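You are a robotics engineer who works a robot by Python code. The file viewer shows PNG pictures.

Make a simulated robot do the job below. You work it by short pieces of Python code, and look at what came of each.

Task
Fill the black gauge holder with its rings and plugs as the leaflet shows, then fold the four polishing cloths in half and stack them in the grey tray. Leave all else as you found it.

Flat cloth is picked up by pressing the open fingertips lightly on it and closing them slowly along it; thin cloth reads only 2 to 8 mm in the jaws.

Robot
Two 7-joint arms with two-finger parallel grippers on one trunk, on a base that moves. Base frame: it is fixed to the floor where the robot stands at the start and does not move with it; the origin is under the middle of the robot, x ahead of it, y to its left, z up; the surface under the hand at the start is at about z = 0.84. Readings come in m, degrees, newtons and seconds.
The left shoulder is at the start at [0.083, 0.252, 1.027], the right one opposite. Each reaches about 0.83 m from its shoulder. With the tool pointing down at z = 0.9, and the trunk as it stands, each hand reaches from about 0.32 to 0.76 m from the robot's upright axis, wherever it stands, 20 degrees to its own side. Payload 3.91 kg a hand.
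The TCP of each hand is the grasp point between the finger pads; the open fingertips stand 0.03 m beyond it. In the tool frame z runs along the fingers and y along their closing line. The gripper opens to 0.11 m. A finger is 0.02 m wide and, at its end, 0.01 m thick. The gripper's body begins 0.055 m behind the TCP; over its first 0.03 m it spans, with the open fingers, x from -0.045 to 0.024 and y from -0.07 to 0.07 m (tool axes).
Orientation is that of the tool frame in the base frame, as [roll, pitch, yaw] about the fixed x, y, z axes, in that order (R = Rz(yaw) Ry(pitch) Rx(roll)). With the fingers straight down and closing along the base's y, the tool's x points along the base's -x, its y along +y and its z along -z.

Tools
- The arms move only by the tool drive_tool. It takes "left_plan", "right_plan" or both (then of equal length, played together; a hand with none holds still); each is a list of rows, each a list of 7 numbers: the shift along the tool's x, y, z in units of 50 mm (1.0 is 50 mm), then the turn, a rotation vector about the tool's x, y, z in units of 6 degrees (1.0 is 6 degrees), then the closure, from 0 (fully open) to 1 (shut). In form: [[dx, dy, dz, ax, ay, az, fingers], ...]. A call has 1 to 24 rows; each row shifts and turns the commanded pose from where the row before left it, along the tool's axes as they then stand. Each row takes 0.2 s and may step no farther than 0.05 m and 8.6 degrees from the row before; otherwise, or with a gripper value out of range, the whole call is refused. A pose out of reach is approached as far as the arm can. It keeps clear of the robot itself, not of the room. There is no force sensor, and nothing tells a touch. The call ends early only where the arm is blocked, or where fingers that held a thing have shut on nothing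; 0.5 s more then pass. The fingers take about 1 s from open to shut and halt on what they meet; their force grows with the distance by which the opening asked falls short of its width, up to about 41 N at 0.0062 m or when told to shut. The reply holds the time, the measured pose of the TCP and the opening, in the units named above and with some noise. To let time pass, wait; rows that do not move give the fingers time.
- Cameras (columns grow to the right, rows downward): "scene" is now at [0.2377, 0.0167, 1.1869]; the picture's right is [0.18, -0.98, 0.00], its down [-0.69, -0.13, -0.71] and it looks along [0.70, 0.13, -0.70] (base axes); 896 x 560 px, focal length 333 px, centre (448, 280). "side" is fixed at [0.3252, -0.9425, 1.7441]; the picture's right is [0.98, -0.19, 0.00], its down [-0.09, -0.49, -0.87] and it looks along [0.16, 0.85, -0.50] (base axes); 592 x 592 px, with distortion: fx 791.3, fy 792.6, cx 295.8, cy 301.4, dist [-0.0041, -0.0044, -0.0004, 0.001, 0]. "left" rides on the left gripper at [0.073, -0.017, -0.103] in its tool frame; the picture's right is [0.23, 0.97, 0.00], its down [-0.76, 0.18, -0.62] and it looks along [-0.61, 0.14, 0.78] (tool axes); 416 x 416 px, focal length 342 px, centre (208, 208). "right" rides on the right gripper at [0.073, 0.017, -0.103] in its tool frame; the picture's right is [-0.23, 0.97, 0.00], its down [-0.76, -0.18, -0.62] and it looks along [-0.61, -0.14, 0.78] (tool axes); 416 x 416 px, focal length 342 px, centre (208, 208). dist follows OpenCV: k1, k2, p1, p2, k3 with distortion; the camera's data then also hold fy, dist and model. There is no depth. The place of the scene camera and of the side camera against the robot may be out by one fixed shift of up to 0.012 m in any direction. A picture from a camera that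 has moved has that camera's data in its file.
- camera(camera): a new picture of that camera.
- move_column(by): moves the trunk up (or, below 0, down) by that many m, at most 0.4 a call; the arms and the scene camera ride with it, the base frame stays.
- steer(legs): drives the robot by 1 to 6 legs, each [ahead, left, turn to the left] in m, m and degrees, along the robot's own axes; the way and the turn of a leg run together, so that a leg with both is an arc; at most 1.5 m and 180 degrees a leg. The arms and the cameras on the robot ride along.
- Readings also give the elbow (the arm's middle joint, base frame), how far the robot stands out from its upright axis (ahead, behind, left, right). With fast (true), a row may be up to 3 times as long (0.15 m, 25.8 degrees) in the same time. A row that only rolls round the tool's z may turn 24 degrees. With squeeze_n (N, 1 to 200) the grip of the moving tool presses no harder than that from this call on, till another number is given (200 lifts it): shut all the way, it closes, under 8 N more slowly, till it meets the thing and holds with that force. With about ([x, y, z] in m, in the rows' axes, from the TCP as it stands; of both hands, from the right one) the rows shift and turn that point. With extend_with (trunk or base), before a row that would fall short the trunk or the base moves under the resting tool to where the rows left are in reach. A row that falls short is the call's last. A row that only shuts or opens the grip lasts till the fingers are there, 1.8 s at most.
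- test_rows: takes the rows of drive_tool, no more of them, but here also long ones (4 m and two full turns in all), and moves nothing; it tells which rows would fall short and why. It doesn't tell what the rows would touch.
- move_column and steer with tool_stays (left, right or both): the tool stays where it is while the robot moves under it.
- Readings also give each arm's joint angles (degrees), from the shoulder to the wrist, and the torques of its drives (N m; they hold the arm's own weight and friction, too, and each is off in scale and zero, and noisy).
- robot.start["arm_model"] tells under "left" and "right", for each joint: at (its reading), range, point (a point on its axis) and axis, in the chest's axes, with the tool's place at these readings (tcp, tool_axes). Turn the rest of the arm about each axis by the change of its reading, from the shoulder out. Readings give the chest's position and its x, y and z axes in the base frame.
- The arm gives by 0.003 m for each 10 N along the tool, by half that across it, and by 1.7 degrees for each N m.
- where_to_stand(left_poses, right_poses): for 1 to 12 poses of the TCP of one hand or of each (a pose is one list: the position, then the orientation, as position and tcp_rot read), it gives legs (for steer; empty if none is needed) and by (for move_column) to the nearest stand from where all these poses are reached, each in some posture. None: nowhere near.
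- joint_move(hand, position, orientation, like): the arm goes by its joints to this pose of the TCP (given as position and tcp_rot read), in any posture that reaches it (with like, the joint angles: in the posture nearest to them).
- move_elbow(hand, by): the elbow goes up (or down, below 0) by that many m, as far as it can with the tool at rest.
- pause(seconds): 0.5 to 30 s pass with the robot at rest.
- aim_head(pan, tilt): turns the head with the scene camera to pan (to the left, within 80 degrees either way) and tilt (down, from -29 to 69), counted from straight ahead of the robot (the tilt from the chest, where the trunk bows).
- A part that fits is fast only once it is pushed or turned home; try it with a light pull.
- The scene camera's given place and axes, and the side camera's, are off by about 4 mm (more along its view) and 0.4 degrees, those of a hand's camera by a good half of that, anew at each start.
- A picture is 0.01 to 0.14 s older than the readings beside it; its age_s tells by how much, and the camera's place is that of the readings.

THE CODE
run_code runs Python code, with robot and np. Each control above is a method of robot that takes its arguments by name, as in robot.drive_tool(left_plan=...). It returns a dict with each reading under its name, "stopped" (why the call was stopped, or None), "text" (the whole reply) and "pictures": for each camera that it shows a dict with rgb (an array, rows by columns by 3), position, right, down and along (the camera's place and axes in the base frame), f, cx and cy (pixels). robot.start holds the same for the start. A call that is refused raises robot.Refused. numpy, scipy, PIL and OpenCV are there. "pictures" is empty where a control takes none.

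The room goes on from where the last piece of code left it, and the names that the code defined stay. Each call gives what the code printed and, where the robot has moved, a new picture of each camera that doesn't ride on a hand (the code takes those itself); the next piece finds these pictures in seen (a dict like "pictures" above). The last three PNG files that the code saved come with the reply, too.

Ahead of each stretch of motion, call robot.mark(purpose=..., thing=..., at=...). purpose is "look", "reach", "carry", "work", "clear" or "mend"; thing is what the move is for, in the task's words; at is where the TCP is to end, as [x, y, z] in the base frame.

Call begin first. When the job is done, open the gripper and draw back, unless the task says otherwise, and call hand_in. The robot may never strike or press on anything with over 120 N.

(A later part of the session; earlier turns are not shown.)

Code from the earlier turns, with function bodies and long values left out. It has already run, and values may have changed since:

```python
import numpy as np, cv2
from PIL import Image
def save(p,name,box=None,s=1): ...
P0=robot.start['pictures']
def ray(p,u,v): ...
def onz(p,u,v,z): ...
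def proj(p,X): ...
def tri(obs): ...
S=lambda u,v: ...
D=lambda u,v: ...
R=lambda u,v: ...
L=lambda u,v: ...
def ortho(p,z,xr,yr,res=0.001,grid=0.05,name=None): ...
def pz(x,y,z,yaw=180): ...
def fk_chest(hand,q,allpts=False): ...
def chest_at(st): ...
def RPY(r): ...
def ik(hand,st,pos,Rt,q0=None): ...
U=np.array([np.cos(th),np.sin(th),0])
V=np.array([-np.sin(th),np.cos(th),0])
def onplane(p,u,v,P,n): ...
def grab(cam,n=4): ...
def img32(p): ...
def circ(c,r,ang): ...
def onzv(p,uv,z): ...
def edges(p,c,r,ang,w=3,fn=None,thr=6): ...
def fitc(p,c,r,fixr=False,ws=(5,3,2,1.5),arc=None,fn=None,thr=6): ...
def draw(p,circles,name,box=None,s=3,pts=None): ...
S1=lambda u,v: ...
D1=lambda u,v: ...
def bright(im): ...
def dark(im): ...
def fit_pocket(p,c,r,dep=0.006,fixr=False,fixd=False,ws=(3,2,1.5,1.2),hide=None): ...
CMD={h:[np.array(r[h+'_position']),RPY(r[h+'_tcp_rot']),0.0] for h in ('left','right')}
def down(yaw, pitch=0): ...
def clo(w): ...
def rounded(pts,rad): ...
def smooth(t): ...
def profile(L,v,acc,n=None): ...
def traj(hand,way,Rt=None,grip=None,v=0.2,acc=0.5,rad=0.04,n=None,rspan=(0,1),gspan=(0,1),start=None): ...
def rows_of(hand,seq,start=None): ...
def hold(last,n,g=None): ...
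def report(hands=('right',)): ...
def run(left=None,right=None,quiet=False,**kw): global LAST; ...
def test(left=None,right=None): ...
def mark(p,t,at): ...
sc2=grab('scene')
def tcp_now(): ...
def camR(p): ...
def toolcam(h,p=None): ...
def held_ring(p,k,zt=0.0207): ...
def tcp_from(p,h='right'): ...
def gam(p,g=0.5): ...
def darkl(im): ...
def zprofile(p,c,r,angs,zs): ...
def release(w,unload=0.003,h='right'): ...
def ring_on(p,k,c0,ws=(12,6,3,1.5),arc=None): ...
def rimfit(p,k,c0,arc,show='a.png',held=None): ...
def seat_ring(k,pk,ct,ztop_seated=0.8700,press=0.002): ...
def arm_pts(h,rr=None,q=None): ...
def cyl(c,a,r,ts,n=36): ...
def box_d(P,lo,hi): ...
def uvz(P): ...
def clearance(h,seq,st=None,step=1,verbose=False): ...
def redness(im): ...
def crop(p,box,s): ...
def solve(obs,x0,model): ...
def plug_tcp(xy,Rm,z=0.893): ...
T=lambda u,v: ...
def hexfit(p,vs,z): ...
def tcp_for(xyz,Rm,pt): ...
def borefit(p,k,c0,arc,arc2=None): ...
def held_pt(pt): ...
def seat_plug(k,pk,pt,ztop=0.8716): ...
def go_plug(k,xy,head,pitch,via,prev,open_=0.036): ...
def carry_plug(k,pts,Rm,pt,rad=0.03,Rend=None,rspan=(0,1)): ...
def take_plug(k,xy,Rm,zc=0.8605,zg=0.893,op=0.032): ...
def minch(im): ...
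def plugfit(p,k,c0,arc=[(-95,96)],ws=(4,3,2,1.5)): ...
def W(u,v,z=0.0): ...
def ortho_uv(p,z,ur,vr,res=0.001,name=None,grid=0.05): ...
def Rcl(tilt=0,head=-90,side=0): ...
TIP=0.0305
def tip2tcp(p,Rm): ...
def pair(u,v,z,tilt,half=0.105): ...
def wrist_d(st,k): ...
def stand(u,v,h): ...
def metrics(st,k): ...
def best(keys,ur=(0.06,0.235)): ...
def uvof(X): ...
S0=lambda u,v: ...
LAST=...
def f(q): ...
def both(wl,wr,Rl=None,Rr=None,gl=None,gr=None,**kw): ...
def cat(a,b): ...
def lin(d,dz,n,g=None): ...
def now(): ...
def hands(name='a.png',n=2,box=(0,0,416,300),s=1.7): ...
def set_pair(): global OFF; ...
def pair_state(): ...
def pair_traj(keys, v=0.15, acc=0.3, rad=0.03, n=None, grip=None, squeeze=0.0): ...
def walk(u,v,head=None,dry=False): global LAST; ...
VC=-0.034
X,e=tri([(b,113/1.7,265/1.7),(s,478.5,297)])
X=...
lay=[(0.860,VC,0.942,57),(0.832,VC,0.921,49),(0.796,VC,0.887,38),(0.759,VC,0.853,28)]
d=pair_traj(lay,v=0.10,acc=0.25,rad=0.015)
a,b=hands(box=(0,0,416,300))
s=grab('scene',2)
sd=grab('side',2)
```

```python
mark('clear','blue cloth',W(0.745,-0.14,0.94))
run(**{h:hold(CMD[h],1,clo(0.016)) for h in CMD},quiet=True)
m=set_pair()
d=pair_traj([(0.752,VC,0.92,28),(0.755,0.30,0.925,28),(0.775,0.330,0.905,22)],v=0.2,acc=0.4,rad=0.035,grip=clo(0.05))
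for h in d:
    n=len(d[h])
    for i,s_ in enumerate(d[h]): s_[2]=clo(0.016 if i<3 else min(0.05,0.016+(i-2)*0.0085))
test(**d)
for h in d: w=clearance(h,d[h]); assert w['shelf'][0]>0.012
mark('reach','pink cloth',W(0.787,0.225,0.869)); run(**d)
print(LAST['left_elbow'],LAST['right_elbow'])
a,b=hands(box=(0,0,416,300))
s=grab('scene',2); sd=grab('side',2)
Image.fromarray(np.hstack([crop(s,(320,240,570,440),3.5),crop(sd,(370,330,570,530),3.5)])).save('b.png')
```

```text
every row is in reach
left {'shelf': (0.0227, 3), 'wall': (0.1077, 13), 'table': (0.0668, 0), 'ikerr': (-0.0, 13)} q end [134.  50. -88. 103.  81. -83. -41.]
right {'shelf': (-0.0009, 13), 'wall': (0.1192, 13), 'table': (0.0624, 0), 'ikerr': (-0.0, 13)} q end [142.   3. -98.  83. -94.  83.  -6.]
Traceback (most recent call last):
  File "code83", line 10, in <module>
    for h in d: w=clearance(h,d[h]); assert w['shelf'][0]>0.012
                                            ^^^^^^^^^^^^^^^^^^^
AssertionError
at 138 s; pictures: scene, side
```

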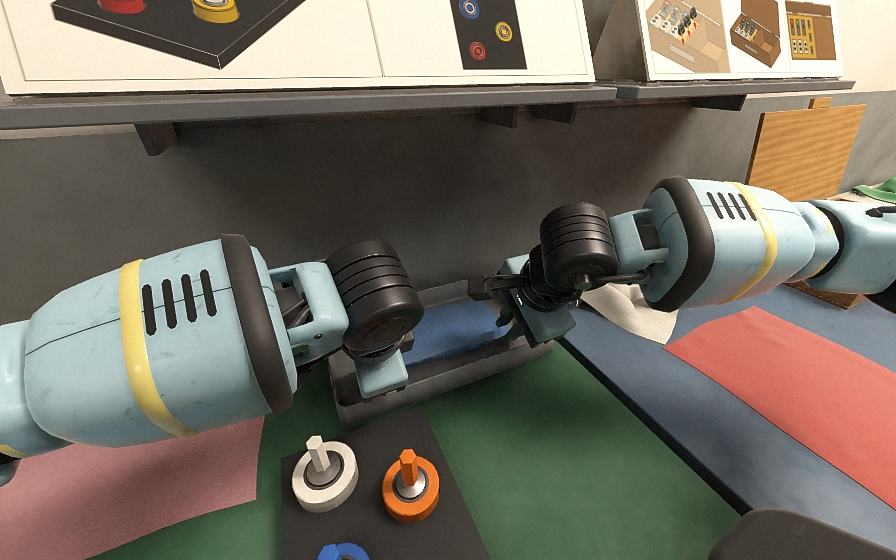

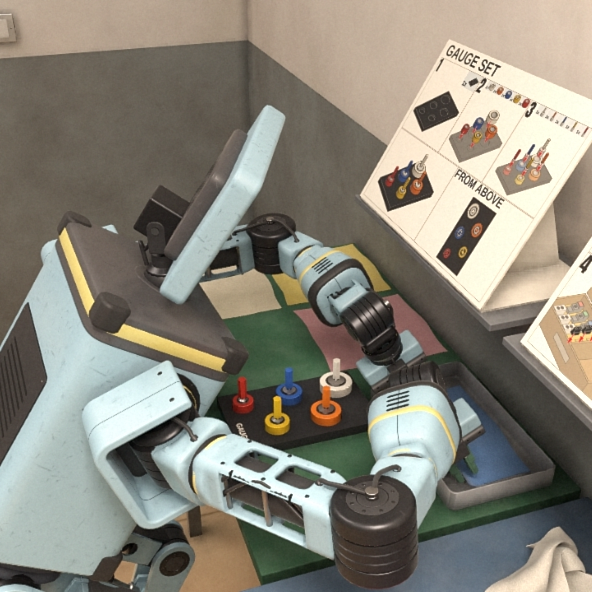

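```python
keys=[(0.748,VC,0.92,29),(0.748,0.325,0.923,30),(0.762,0.331,0.882,23)]
more=[(0.778,0.331,0.858,11),(0.787,0.331,0.845,0),(0.787,0.331,0.838,0)]
dall=pair_traj(keys+more,v=0.12,acc=0.4,rad=0.02); test(**dall)
clearance('right',dall['right'],verbose=True); clearance('left',dall['left'])
```

```text
every row is in reach
0 [ 0.755 -0.037  0.888] [ 144.   66. -108.  125. -109.   73.  -24.] {'shelf': 82, 'wall': 148, 'table': 63, 'ikerr': 0} [ 0.53 -0.32  1.07]
1 [ 0.752 -0.038  0.909] [ 146.   67. -106.  125. -106.   75.  -25.] {'shelf': 68, 'wall': 152, 'table': 83, 'ikerr': 0} [ 0.52 -0.33  1.08]
2 [ 0.748 -0.038  0.932] [ 149.   67. -105.  125. -103.   78.  -26.] {'shelf': 55, 'wall': 157, 'table': 106, 'ikerr': 0} [ 0.52 -0.33  1.09]
3 [ 0.743 -0.023  0.947] [ 150.   64. -103.  126. -102.   79.  -24.] {'shelf': 49, 'wall': 160, 'table': 120, 'ikerr': 0} [ 0.53 -0.32  1.1 ]
4 [0.74  0.001 0.947] [ 150.   60. -103.  126. -102.   80.  -20.] {'shelf': 49, 'wall': 160, 'table': 121, 'ikerr': 0} [ 0.54 -0.3   1.1 ]
5 [0.737 0.024 0.947] [ 149.   56. -103.  125. -102.   80.  -16.] {'shelf': 49, 'wall': 160, 'table': 121, 'ikerr': 0} [ 0.56 -0.28  1.11]
6 [0.733 0.048 0.947] [ 149.   52. -102.  125. -102.   81.  -12.] {'shelf': 49, 'wall': 160, 'table': 121, 'ikerr': 0} [ 0.57 -0.27  1.12]
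7 [0.73  0.071 0.948] [ 149.   48. -102.  124. -102.   81.   -9.] {'shelf': 46, 'wall': 160, 'table': 121, 'ikerr': 0} [ 0.58 -0.25  1.12]
8 [0.727 0.095 0.948] [ 148.   44. -102.  122. -102.   81.   -6.] {'shelf': 41, 'wall': 160, 'table': 121, 'ikerr': 0} [ 0.6  -0.22  1.13]
9 [0.724 0.118 0.948] [ 148.   40. -101.  121. -102.   82.   -4.] {'shelf': 38, 'wall': 161, 'table': 121, 'ikerr': 0} [ 0.61 -0.2   1.13]
10 [0.72  0.141 0.948] [ 148.   35. -101.  119. -101.   82.   -1.] {'shelf': 34, 'wall': 161, 'table': 121, 'ikerr': 0} [ 0.61 -0.18  1.14]
11 [0.717 0.165 0.948] [ 147.   31. -100.  117. -101.   82.    0.] {'shelf': 31, 'wall': 161, 'table': 121, 'ikerr': 0} [ 0.62 -0.16  1.14]
12 [0.714 0.188 0.948] [ 147.   27. -100.  114. -101.   83.    2.] {'shelf': 29, 'wall': 161, 'table': 121, 'ikerr': 0} [ 0.62 -0.13  1.14]
13 [0.711 0.212 0.949] [ 147.   23.  -99.  111. -101.   83.    3.] {'shelf': 27, 'wall': 161, 'table': 121, 'ikerr': 0} [ 0.63 -0.11  1.14]
14 [0.707 0.235 0.949] [ 146.   19.  -99.  108. -100.   83.    4.] {'shelf': 25, 'wall': 161, 'table': 121, 'ikerr': 0} [ 0.63 -0.08  1.15]
15 [0.704 0.259 0.949] [ 146.   15.  -99.  105. -100.   84.    5.] {'shelf': 24, 'wall': 161, 'table': 121, 'ikerr': 0} [ 0.63 -0.06  1.15]
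16 [0.701 0.282 0.949] [ 146.   11.  -99.  101. -100.   84.    5.] {'shelf': 23, 'wall': 161, 'table': 122, 'ikerr': 0} [ 0.63 -0.04  1.15]
17 [0.698 0.305 0.948] [ 145.    7.  -98.   97. -100.   84.    5.] {'shelf': 23, 'wall': 161, 'table': 121, 'ikerr': 0} [ 0.63 -0.01  1.14]
18 [0.703 0.32  0.934] [143.   4. -98.  92. -99.  83.   3.] {'shelf': 21, 'wall': 151, 'table': 110, 'ikerr': 0} [0.63 0.   1.13]
19 [0.712 0.324 0.914] [140.   3. -99.  88. -97.  82.  -1.] {'shelf': 19, 'wall': 135, 'table': 98, 'ikerr': 0} [0.63 0.01 1.12]
20 [0.724 0.327 0.899] [137.   2. -98.  81. -93.  83.  -7.] {'shelf': 18, 'wall': 114, 'table': 92, 'ikerr': 0} [0.63 0.01 1.1 ]
21 [0.737 0.329 0.886] [134.   1. -96.  71. -87.  85. -16.] {'shelf': 22, 'wall': 91, 'table': 90, 'ikerr': 0} [0.63 0.03 1.08]
22 [0.747 0.33  0.875] [131.  -2. -95.  60. -83.  89. -24.] {'shelf': 34, 'wall': 72, 'table': 90, 'ikerr': 0} [0.63 0.04 1.07]
23 [0.749 0.33  0.868] [130.  -3. -95.  58. -82.  89. -25.] {'shelf': 40, 'wall': 69, 'table': 85, 'ikerr': 0} [0.63 0.05 1.06]
right {'shelf': (0.0176, 20), 'wall': (0.0688, 23), 'table': (0.0628, 0), 'ikerr': (-0.0, 23)} q end [130.  -3. -95.  58. -82.  89. -25.]
left {'shelf': (0.028, 3), 'wall': (0.0573, 23), 'table': (0.0672, 0), 'ikerr': (-0.0, 23)} q end [129.  38. -91.  79.  93. -92. -54.]
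at 138 s; pictures: scene, side
```

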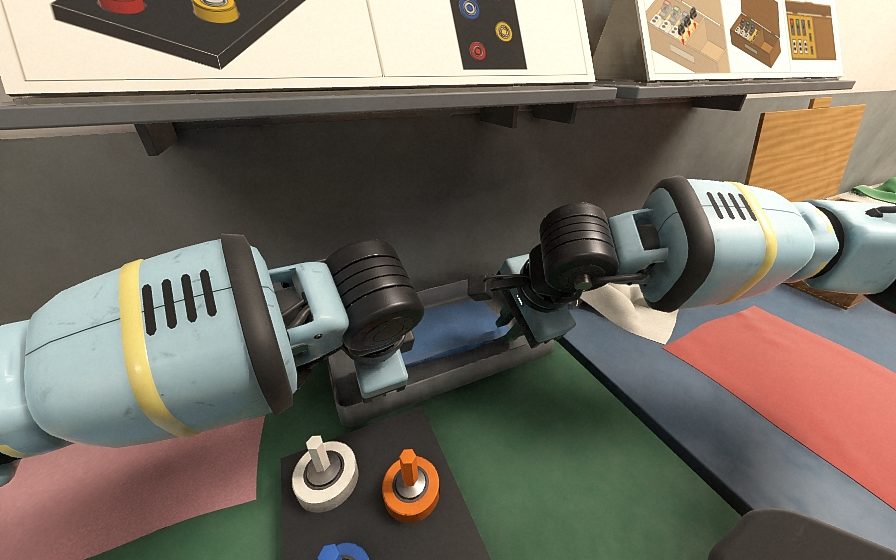

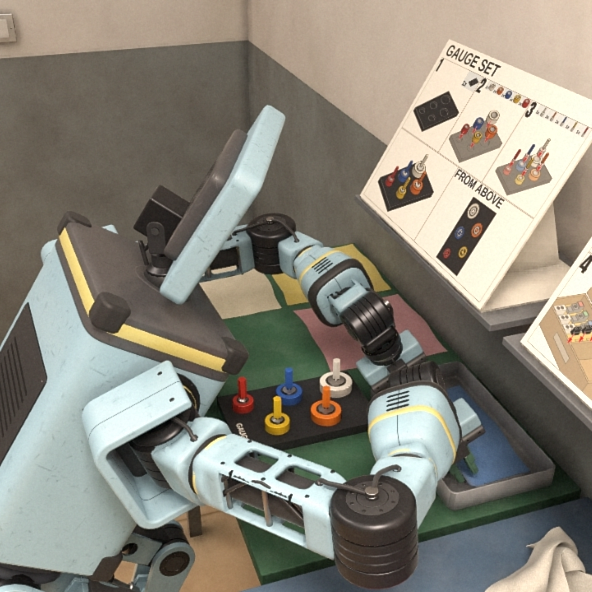

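```python
def open_late(d,w0=0.016,w1=0.05,i0=3):
    for h in d:
        for i,s_ in enumerate(d[h]): s_[2]=clo(w0 if i<i0 else min(w1,w0+(i-i0+1)*(w1-w0)/4))
    return d
d=open_late(pair_traj(keys,v=0.18,acc=0.4,rad=0.022))
mark('reach','pink cloth',W(0.787,0.225,0.869)); run(**d)
print(LAST['left_elbow'],LAST['right_elbow'],uvof(np.array(LAST['right_elbow'])))
a,b=hands(box=(0,0,416,300))
s=grab('scene',2); sd=grab('side',2)
Image.fromarray(np.hstack([crop(s,(320,240,570,440),3.5),crop(sd,(370,330,570,530),3.5)])).save('b.png')
```

```text
left t 141.7 pos [0.6979 0.5355 0.9149] err mm [ 2.6 -0.2  0.4] rot err [-0.1  0.1 -0.2] open 0.0496 q [132.0, 52.6, -89.3, 106.8, 79.0, -80.4, -39.1] tau [15.37, 0.44, 7.36, 1.47, -0.24, 0.27, -0.09] stopped None
right t 141.7 pos [0.7154 0.3246 0.9108] err mm [ 2.9 -0.7  0.7] rot err [-0.   0.2  0.1] open 0.0499 q [140.2, 3.3, -99.2, 86.4, -96.4, 81.6, -2.2] tau [17.03, 2.47, 7.61, -3.31, -0.39, 0.05, -0.19] stopped None
[0.379, 0.7108, 1.0589] [0.6282, 0.0069, 1.115] [ 0.6233 -0.0784]
at 142 s; pictures: scene, side, a.png, b.png
```

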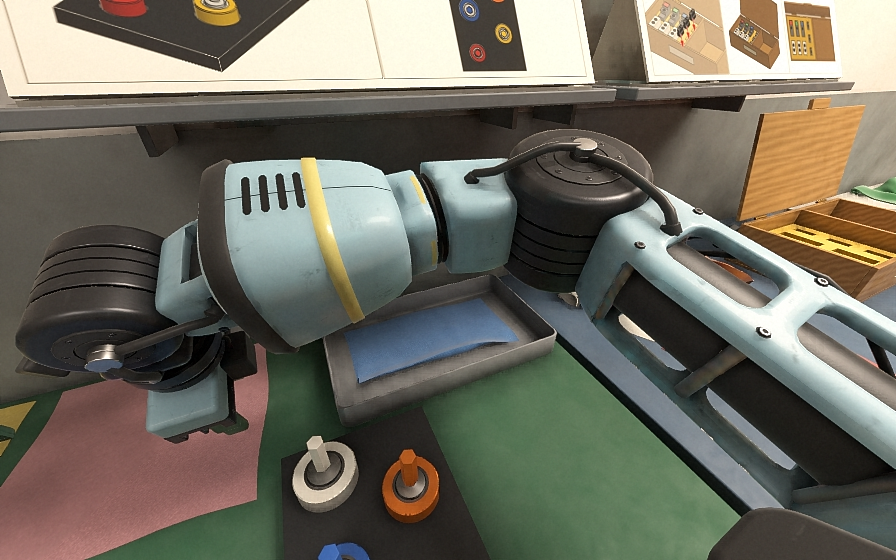

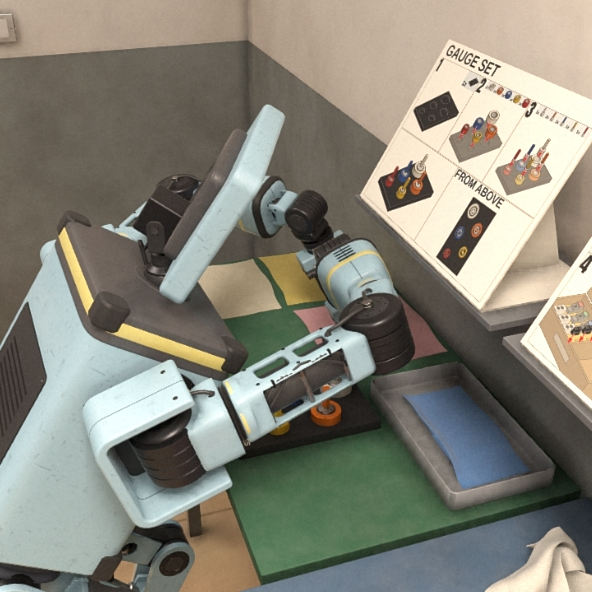

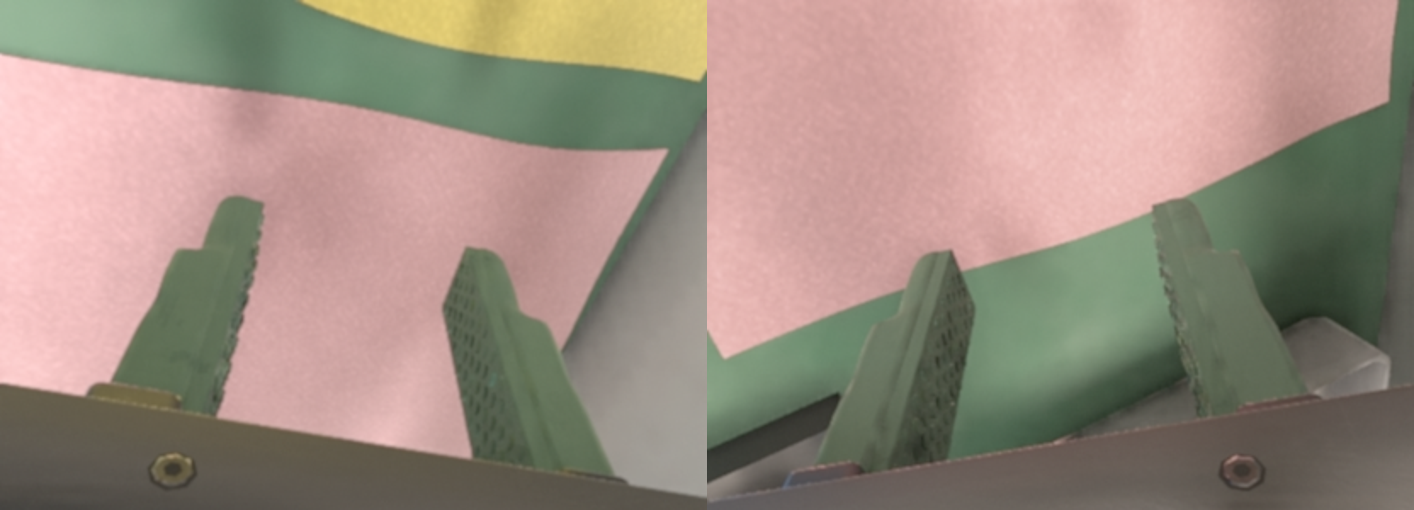

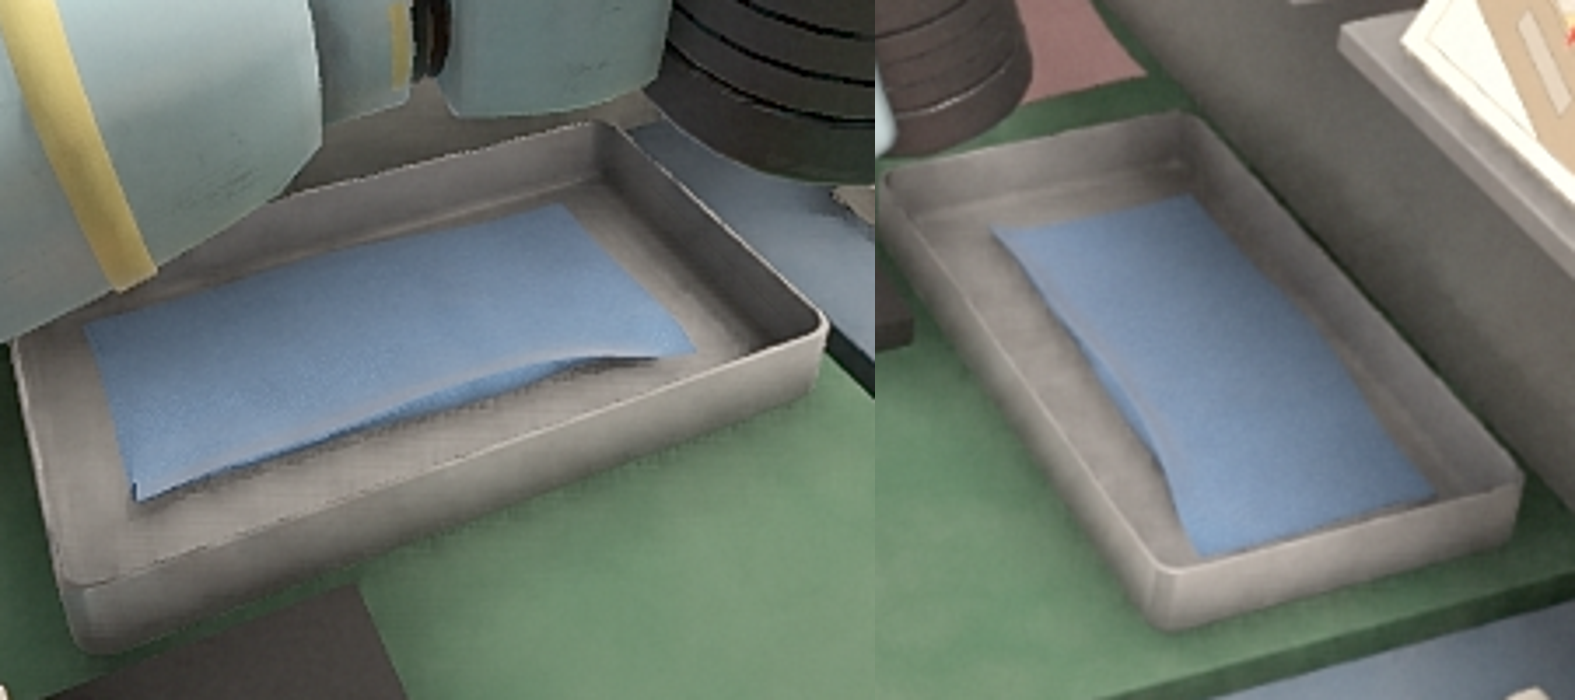

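```python
for q in [(18,358),(682,101),(691,3),(2,333),(300,260),(370,240)]: print('R',q,uvof(onz(b,q[0]/1.7,q[1]/1.7,0.840)))
for q in [(668,149),(563,345),(2,54),(300,97),(380,111)]: print('L',q,uvof(onz(a,q[0]/1.7,q[1]/1.7,0.8435)))
print('L yellow',uvof(onz(a,699/1.7,80/1.7,0.8435)))
ortho_uv(s,0.843,(0.68,0.92),(-0.22,0.15),0.0005,'a.png')
print({h:(uvof(np.array(LAST[h+'_position'])-CMD[h][0])*1000).round(1) for h in CMD},{h:(uvof(OFF[h]),OFF[h][2]) for h in OFF})
```

```text
R (18, 358) [0.6674 0.2132]
R (682, 101) [0.9165 0.2087]
R (691, 3) [0.9155 0.2419]
R (2, 333) [0.668  0.2225]
R (300, 260) [0.7581 0.2078]
R (370, 240) [0.7835 0.2048]
L (668, 149) [0.9288 0.4587]
L (563, 345) [0.9336 0.3562]
L (2, 54) [0.6997 0.4639]
L (300, 97) [0.7712 0.4622]
L (380, 111) [0.797  0.4608]
L yellow [0.9244 0.4845]
{'left': array([ 2.6, -0.6]), 'right': array([ 2.8, -1.1])} {'left': (array([0.0115, 0.1054]), np.float64(0.0043999999999999595)), 'right': (array([-0.    , -0.1054]), np.float64(0.0))}
at 142 s; pictures: a.png
```

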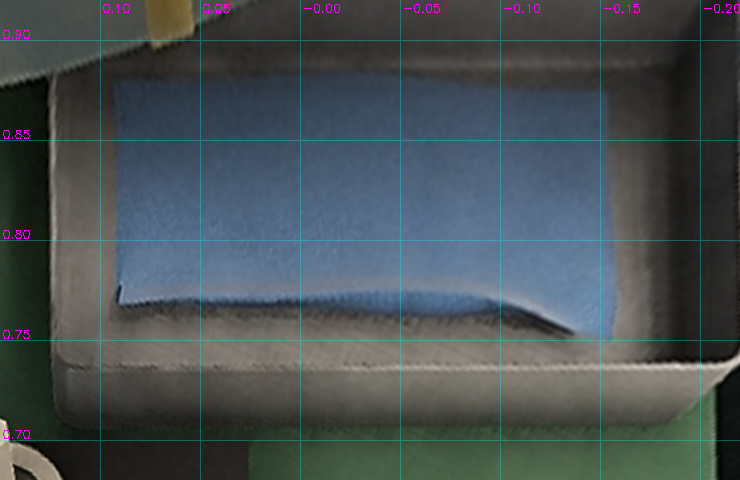

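```python
def touch_down(tl,tr,zl,zr,via):
    # tl,tr: told (u,v) of the TCPs; zl,zr: commanded TCP heights
    global OFF
    e={h:np.array(LAST[h+'_position'])-CMD[h][0] for h in CMD}
    t={'left':W(*tl,zl-TIP)-[*e['left'][:2],0],'right':W(*tr,zr-TIP)-[*e['right'][:2],0]}
    m=(t['left']+t['right'])/2; m[2]=t['right'][2]; m+=U*((t['right']-m)@U); OFF={h:t[h]-m for h in t}
    u,v,z=m@U,m@V,m[2]
    d=pair_traj([(u+a_,v,z+b_,c_) for a_,b_,c_ in via]+[(u,v,z+0.009,0)],v=0.1,acc=0.3,rad=0.012)
    d=cat(d,lin(d,-0.009,3)); test(**d)
    for h in d: w=clearance(h,d[h]); assert w['shelf'][0]>0.012
    run(**d)
touch_down((0.8045,0.4368),(0.792,0.2243),0.8728,0.869,[(-0.011,0.021,11)])
a,b=hands()
```

```text
every row is in reach
left {'shelf': (0.1477, 1), 'wall': (0.0539, 8), 'table': (0.0888, 8), 'ikerr': (-0.0, 8)} q end [129.  38. -91.  77.  93. -92. -55.]
right {'shelf': (0.0168, 1), 'wall': (0.0665, 5), 'table': (0.085, 8), 'ikerr': (-0.0, 8)} q end [131.  -3. -95.  57. -82.  89. -26.]
left t 143.9 pos [0.7377 0.5411 0.8751] err mm [ 2.6 -1.1  2.3] rot err [ 0.1 -0.1 -0.1] open 0.0496 q [129.4, 37.0, -91.9, 76.3, 93.6, -92.1, -54.9] tau [16.96, 0.67, 4.73, 1.89, 0.26, 0.01, -0.1] stopped None
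right t 143.9 pos [0.7544 0.3292 0.8698] err mm [ 3.  -1.2  0.8] rot err [-0.1 -0.1  0.1] open 0.0499 q [130.6, -3.8, -95.3, 55.5, -81.6, 88.9, -27.1] tau [19.28, 0.95, 5.84, -0.82, 0.04, -0.08, -0.09] stopped None
at 144 s; pictures: scene, side, a.png
```

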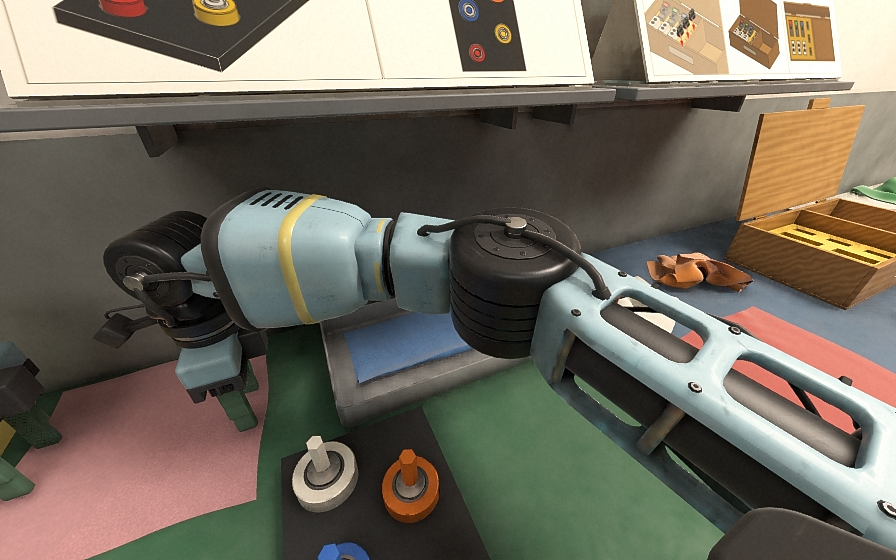

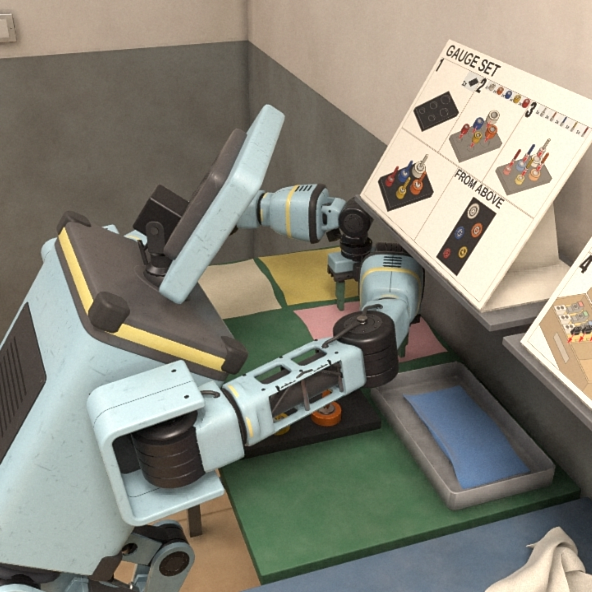

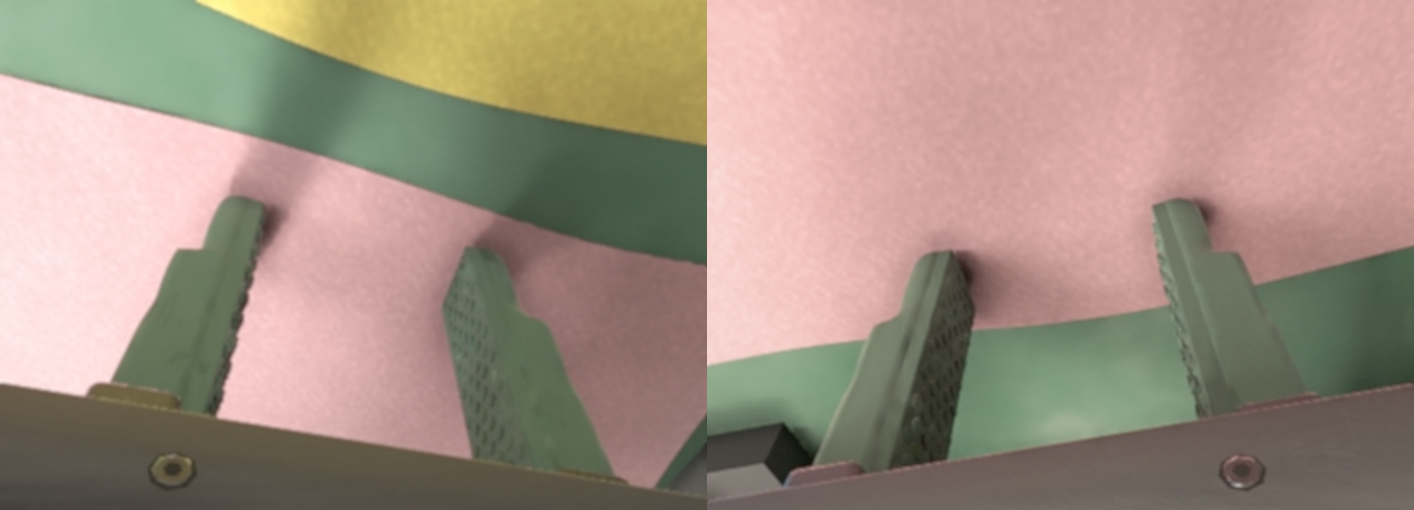

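```python
def pinch(thing):
    mark('work',thing,CMD['right'][0]); run(**lin(now(),0,9,1.0))
run(**lin(now(),{'left':0.0,'right':-0.002},1))
ez={h:LAST[h+'_position'][2]-CMD[h][0][2] for h in CMD}; print(ez)
if ez['right']>0.0017:
    pinch('pink cloth'); a,b=hands()
```

```text
left t 144.2 pos [0.7377 0.5411 0.8751] err mm [ 2.6 -1.1  2.3] rot err [ 0.1 -0.1 -0.1] open 0.0496 q [129.4, 37.1, -92.0, 76.3, 93.6, -92.0, -54.9] tau [17.27, 0.2, 5.46, 1.25, 0.21, -0.01, -0.19] stopped None
right t 144.2 pos [0.7545 0.3292 0.8697] err mm [ 3.1 -1.2  2.7] rot err [ 0.  -0.1  0.1] open 0.0496 q [130.6, -3.7, -95.4, 55.6, -81.6, 88.8, -27.0] tau [17.02, 0.36, 6.12, -1.44, -0.02, -0.02, -0.33] stopped None
{'left': np.float64(0.0022999999999999687), 'right': np.float64(0.0027000000000000357)}
left t 148.0 pos [0.7381 0.5411 0.8751] err mm [ 3.  -1.1  2.3] rot err [-0.2 -0.1 -0.1] open 0.0019 q [129.2, 37.1, -91.7, 76.0, 93.7, -92.1, -55.2] tau [17.39, 0.93, 5.13, 1.54, -0.05, -0.19, -0.13] stopped None
right t 148.0 pos [0.7541 0.3293 0.8697] err mm [ 2.7 -1.1  2.7] rot err [-0.1 -0.  -0.2] open 0.0019 q [130.6, -3.9, -95.3, 55.3, -81.5, 89.1, -26.9] tau [18.0, 1.52, 6.0, -1.14, -0.03, 0.07, -0.14] stopped None
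at 148 s; pictures: scene, side, a.png
```

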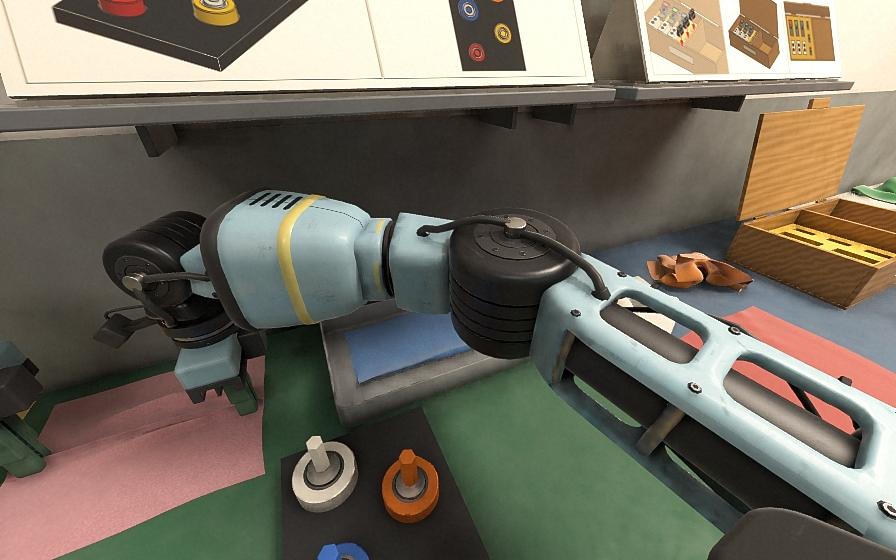

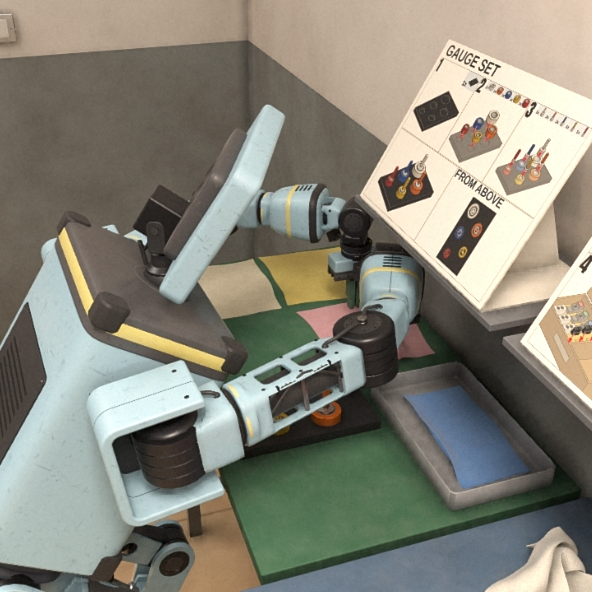

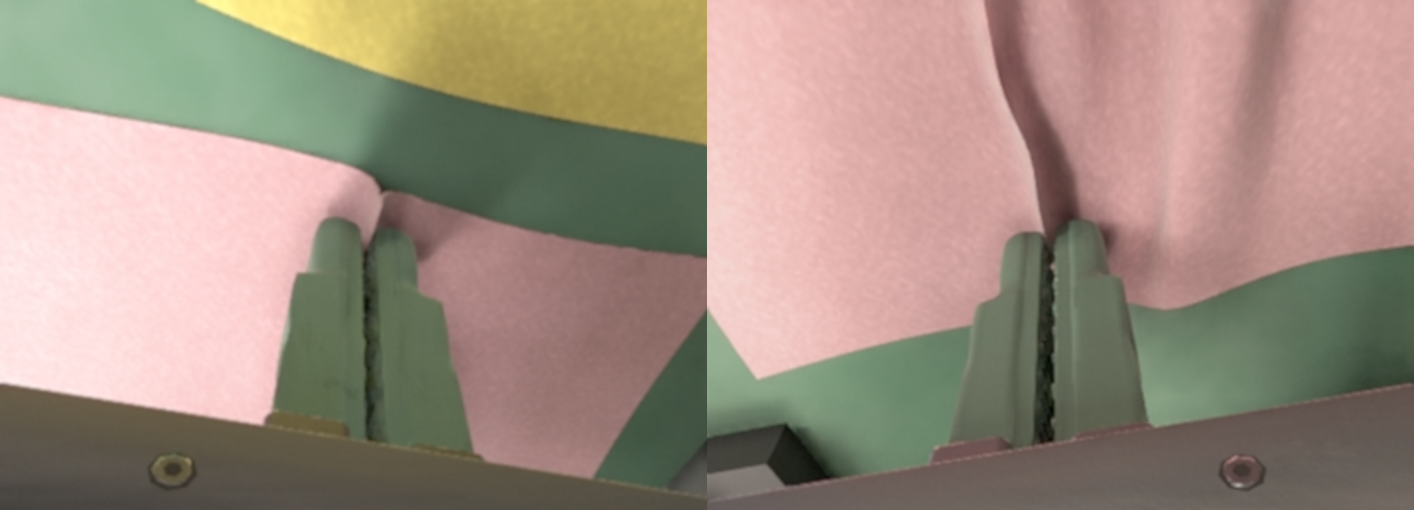

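```python
print('R near corner',uvof(onz(b,51/1.7,379/1.7,0.8395)),'tcp',uvof(np.array(LAST['right_position'])))
print('L far edge',uvof(onz(a,705/1.7,312/1.7,0.8445)),uvof(onz(a,595/1.7,478/1.7,0.8445)),'tcp',uvof(np.array(LAST['left_position'])))
s=grab('scene',2); sd=grab('side',2)
o1=ortho_uv(s,0.839,(0.64,0.95),(0.17,0.52),0.0005); o2=ortho_uv(sd,0.839,(0.64,0.95),(0.17,0.52),0.0005)
Image.fromarray(np.hstack([o1,o2])).save('a.png')
m=set_pair(); u0,v0=uvof(m); print(u0,v0,m[2],{h:(uvof(OFF[h]),OFF[h][2]) for h in OFF})
keys=[(u0-0.002,v0,0.853,3),(u0-0.004,v0,0.885,30),(u0,v0,0.945,52),(u0+0.005,v0-0.02,0.998,63),(0.83,0.03,0.997,65),(0.852,VC,0.988,65),(0.862,VC,0.958,60)]
d=pair_traj(keys,v=0.15,rad=0.02,squeeze=0.002); test(**d)
clearance('right',d['right'],verbose=True); clearance('left',d['left'])
```

```text
R near corner [0.6925 0.2052] tcp [0.7918 0.2239]
L far edge [0.9038 0.4424] [0.9083 0.3699] tcp [0.8047 0.4359]
0.7892484206956312 0.33138230046595685 0.8365 {'left': (array([0.0127, 0.106 ]), np.float64(0.005800000000000027)), 'right': (array([ 0.   , -0.106]), np.float64(0.0))}
every row is in reach
0 [0.751 0.33  0.87 ] [131.  -3. -95.  58. -82.  88. -25.] {'shelf': 38, 'wall': 68, 'table': 85, 'ikerr': 0} [0.63 0.05 1.06]
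1 [0.749 0.33  0.877] [132.  -2. -95.  61. -83.  88. -23.] {'shelf': 31, 'wall': 72, 'table': 90, 'ikerr': 0} [0.63 0.04 1.07]
2 [0.745 0.33  0.887] [134.  -1. -96.  67. -86.  86. -19.] {'shelf': 21, 'wall': 80, 'table': 94, 'ikerr': 0} [0.63 0.03 1.08]
3 [0.741 0.329 0.897] [136.   1. -97.  75. -91.  83. -12.] {'shelf': 15, 'wall': 95, 'table': 92, 'ikerr': 0} [0.63 0.02 1.09]
4 [0.736 0.329 0.905] [139.   3. -99.  83. -98.  81.  -5.] {'shelf': 19, 'wall': 111, 'table': 88, 'ikerr': 0} [0.63 0.01 1.11]
5 [0.732 0.328 0.916] [ 141.    3. -101.   88. -104.   80.    2.] {'shelf': 25, 'wall': 126, 'table': 86, 'ikerr': 0} [0.63 0.01 1.12]
6 [0.73  0.328 0.929] [ 143.    3. -102.   92. -109.   81.    6.] {'shelf': 29, 'wall': 138, 'table': 90, 'ikerr': 0} [0.63 0.01 1.13]
7 [0.729 0.328 0.944] [ 145.    3. -103.   95. -114.   82.   10.] {'shelf': 29, 'wall': 149, 'table': 94, 'ikerr': 0} [0.62 0.01 1.14]
8 [0.728 0.327 0.958] [ 147.    3. -104.   98. -118.   83.   14.] {'shelf': 31, 'wall': 159, 'table': 99, 'ikerr': 0} [0.62 0.01 1.15]
9 [0.728 0.324 0.973] [ 149.    3. -105.  100. -121.   84.   16.] {'shelf': 34, 'wall': 167, 'table': 107, 'ikerr': 0} [0.61 0.01 1.16]
10 [0.73  0.318 0.99 ] [ 151.    4. -105.  102. -124.   86.   17.] {'shelf': 37, 'wall': 173, 'table': 118, 'ikerr': 0} [0.61 0.   1.17]
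11 [0.732 0.309 1.005] [ 152.    5. -105.  105. -126.   86.   18.] {'shelf': 41, 'wall': 177, 'table': 128, 'ikerr': 0} [ 0.61 -0.01  1.18]
12 [0.737 0.291 1.012] [ 153.    8. -106.  108. -128.   86.   19.] {'shelf': 42, 'wall': 178, 'table': 132, 'ikerr': 0} [ 0.61 -0.03  1.18]
13 [0.742 0.271 1.012] [ 154.   12. -107.  111. -129.   86.   19.] {'shelf': 41, 'wall': 175, 'table': 131, 'ikerr': 0} [ 0.61 -0.05  1.18]
14 [0.747 0.25  1.011] [ 154.   15. -108.  113. -130.   85.   19.] {'shelf': 40, 'wall': 173, 'table': 131, 'ikerr': 0} [ 0.61 -0.07  1.18]
15 [0.753 0.23  1.011] [ 155.   19. -109.  116. -131.   84.   18.] {'shelf': 40, 'wall': 170, 'table': 131, 'ikerr': 0} [ 0.61 -0.09  1.18]
16 [0.758 0.21  1.011] [ 155.   22. -110.  118. -132.   83.   17.] {'shelf': 40, 'wall': 168, 'table': 130, 'ikerr': 0} [ 0.61 -0.11  1.18]
17 [0.764 0.19  1.011] [ 155.   26. -111.  121. -133.   82.   17.] {'shelf': 40, 'wall': 166, 'table': 130, 'ikerr': 0} [ 0.61 -0.13  1.18]
18 [0.769 0.169 1.011] [ 156.   29. -112.  122. -134.   81.   15.] {'shelf': 40, 'wall': 163, 'table': 130, 'ikerr': 0} [ 0.6  -0.15  1.18]
19 [0.775 0.149 1.011] [ 156.   33. -113.  124. -135.   80.   14.] {'shelf': 40, 'wall': 161, 'table': 129, 'ikerr': 0} [ 0.6  -0.17  1.17]
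20 [0.78  0.129 1.011] [ 157.   37. -114.  125. -136.   78.   13.] {'shelf': 40, 'wall': 159, 'table': 129, 'ikerr': 0} [ 0.59 -0.19  1.17]
21 [0.785 0.109 1.01 ] [ 157.   41. -115.  127. -138.   76.   11.] {'shelf': 40, 'wall': 156, 'table': 128, 'ikerr': 0} [ 0.59 -0.21  1.16]
22 [0.791 0.088 1.01 ] [ 158.   45. -116.  127. -139.   74.    9.] {'shelf': 41, 'wall': 154, 'table': 128, 'ikerr': 0} [ 0.58 -0.23  1.16]
23 [0.796 0.068 1.01 ] [ 159.   48. -117.  128. -140.   72.    7.] {'shelf': 41, 'wall': 151, 'table': 128, 'ikerr': 0} [ 0.57 -0.25  1.15]
24 [0.802 0.048 1.01 ] [ 159.   52. -118.  128. -140.   70.    4.] {'shelf': 41, 'wall': 149, 'table': 127, 'ikerr': 0} [ 0.56 -0.27  1.14]
25 [0.809 0.028 1.009] [ 159.   56. -119.  128. -141.   68.    1.] {'shelf': 43, 'wall': 145, 'table': 126, 'ikerr': 0} [ 0.55 -0.29  1.14]
26 [0.818 0.009 1.006] [ 160.   59. -120.  127. -142.   65.   -1.] {'shelf': 45, 'wall': 138, 'table': 123, 'ikerr': 0} [ 0.54 -0.3   1.13]
27 [ 0.827 -0.009  1.003] [ 160.   62. -121.  126. -142.   62.   -4.] {'shelf': 48, 'wall': 132, 'table': 121, 'ikerr': 0} [ 0.53 -0.31  1.12]
28 [ 0.837 -0.023  0.995] [ 159.   63. -122.  124. -141.   59.   -6.] {'shelf': 55, 'wall': 122, 'table': 114, 'ikerr': 0} [ 0.52 -0.32  1.11]
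29 [ 0.843 -0.025  0.983] [ 159.   62. -122.  122. -140.   58.   -7.] {'shelf': 62, 'wall': 113, 'table': 105, 'ikerr': 0} [ 0.53 -0.31  1.11]
30 [ 0.846 -0.024  0.976] [ 158.   62. -122.  121. -139.   58.   -8.] {'shelf': 62, 'wall': 108, 'table': 100, 'ikerr': 0} [ 0.53 -0.31  1.11]
31 [ 0.847 -0.024  0.973] [ 158.   62. -123.  121. -138.   57.   -8.] {'shelf': 63, 'wall': 106, 'table': 98, 'ikerr': 0} [ 0.53 -0.31  1.11]
right {'shelf': (0.0154, 3), 'wall': (0.0676, 0), 'table': (0.0851, 0), 'ikerr': (-0.0, 31)} q end [ 158.   62. -123.  121. -138.   57.   -8.]
left {'shelf': (0.0331, 17), 'wall': (0.055, 0), 'table': (0.0909, 0), 'ikerr': (-0.0, 31)} q end [130.  -3. -89.  81.  36. -82.  -7.]
at 148 s; pictures: scene, side, a.png
```

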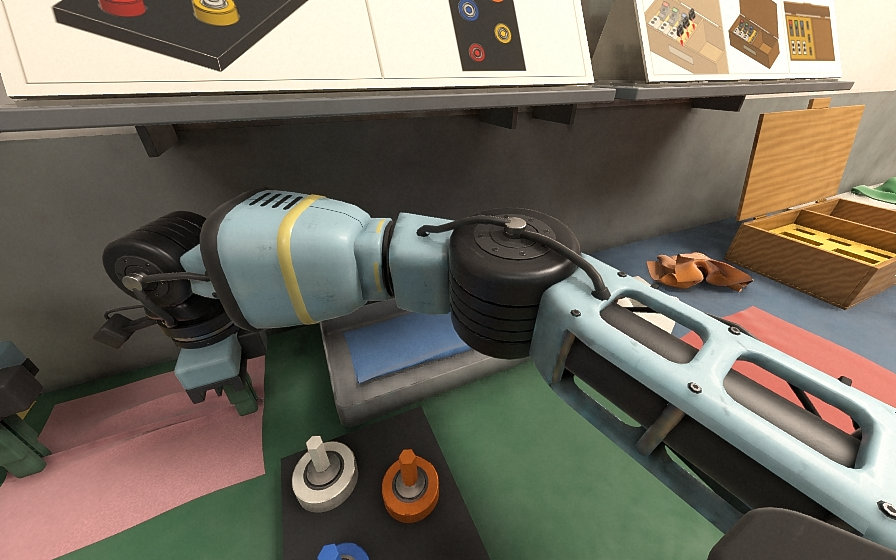

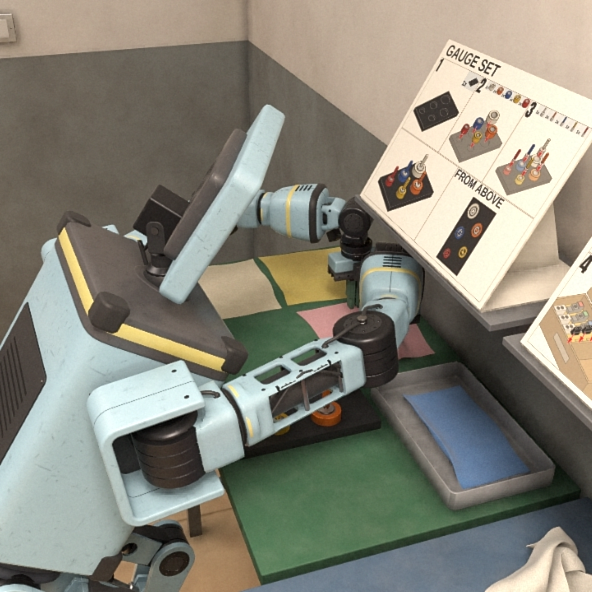

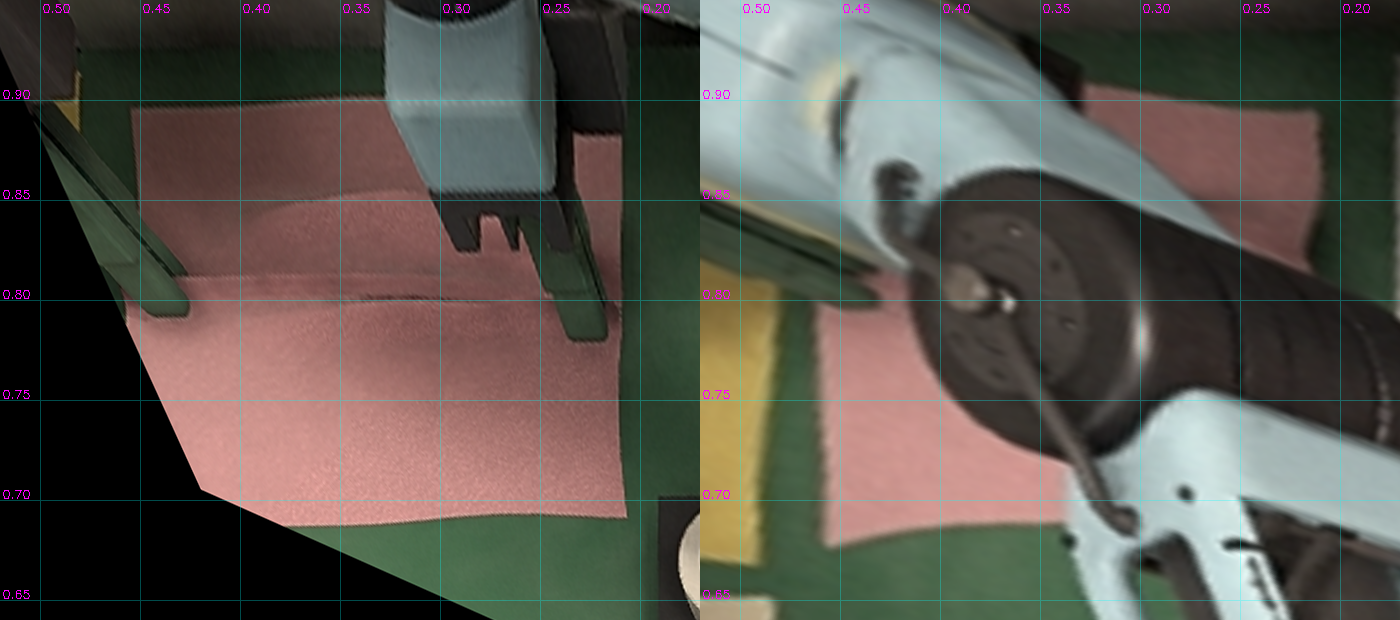

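```python
o1=ortho_uv(P0['side'],0.839,(0.62,0.95),(0.17,0.52),0.0005,grid=0.025); o2=ortho_uv(sd,0.839,(0.62,0.95),(0.17,0.52),0.0005,grid=0.025)
Image.fromarray(np.hstack([o1,o2])).save('a.png')
o1=ortho_uv(sc2,0.839,(0.62,0.95),(0.17,0.52),0.0005,grid=0.025); o2=ortho_uv(s,0.839,(0.62,0.95),(0.17,0.52),0.0005,grid=0.025)
Image.fromarray(np.hstack([o1,o2])).save('b.png')
Image.fromarray(np.hstack([crop(a,(120,60,320,220),3.5),crop(b,(120,0,320,160),3.5)])).save('c.png')
```

```text
at 148 s; pictures: a.png, b.png, c.png
```

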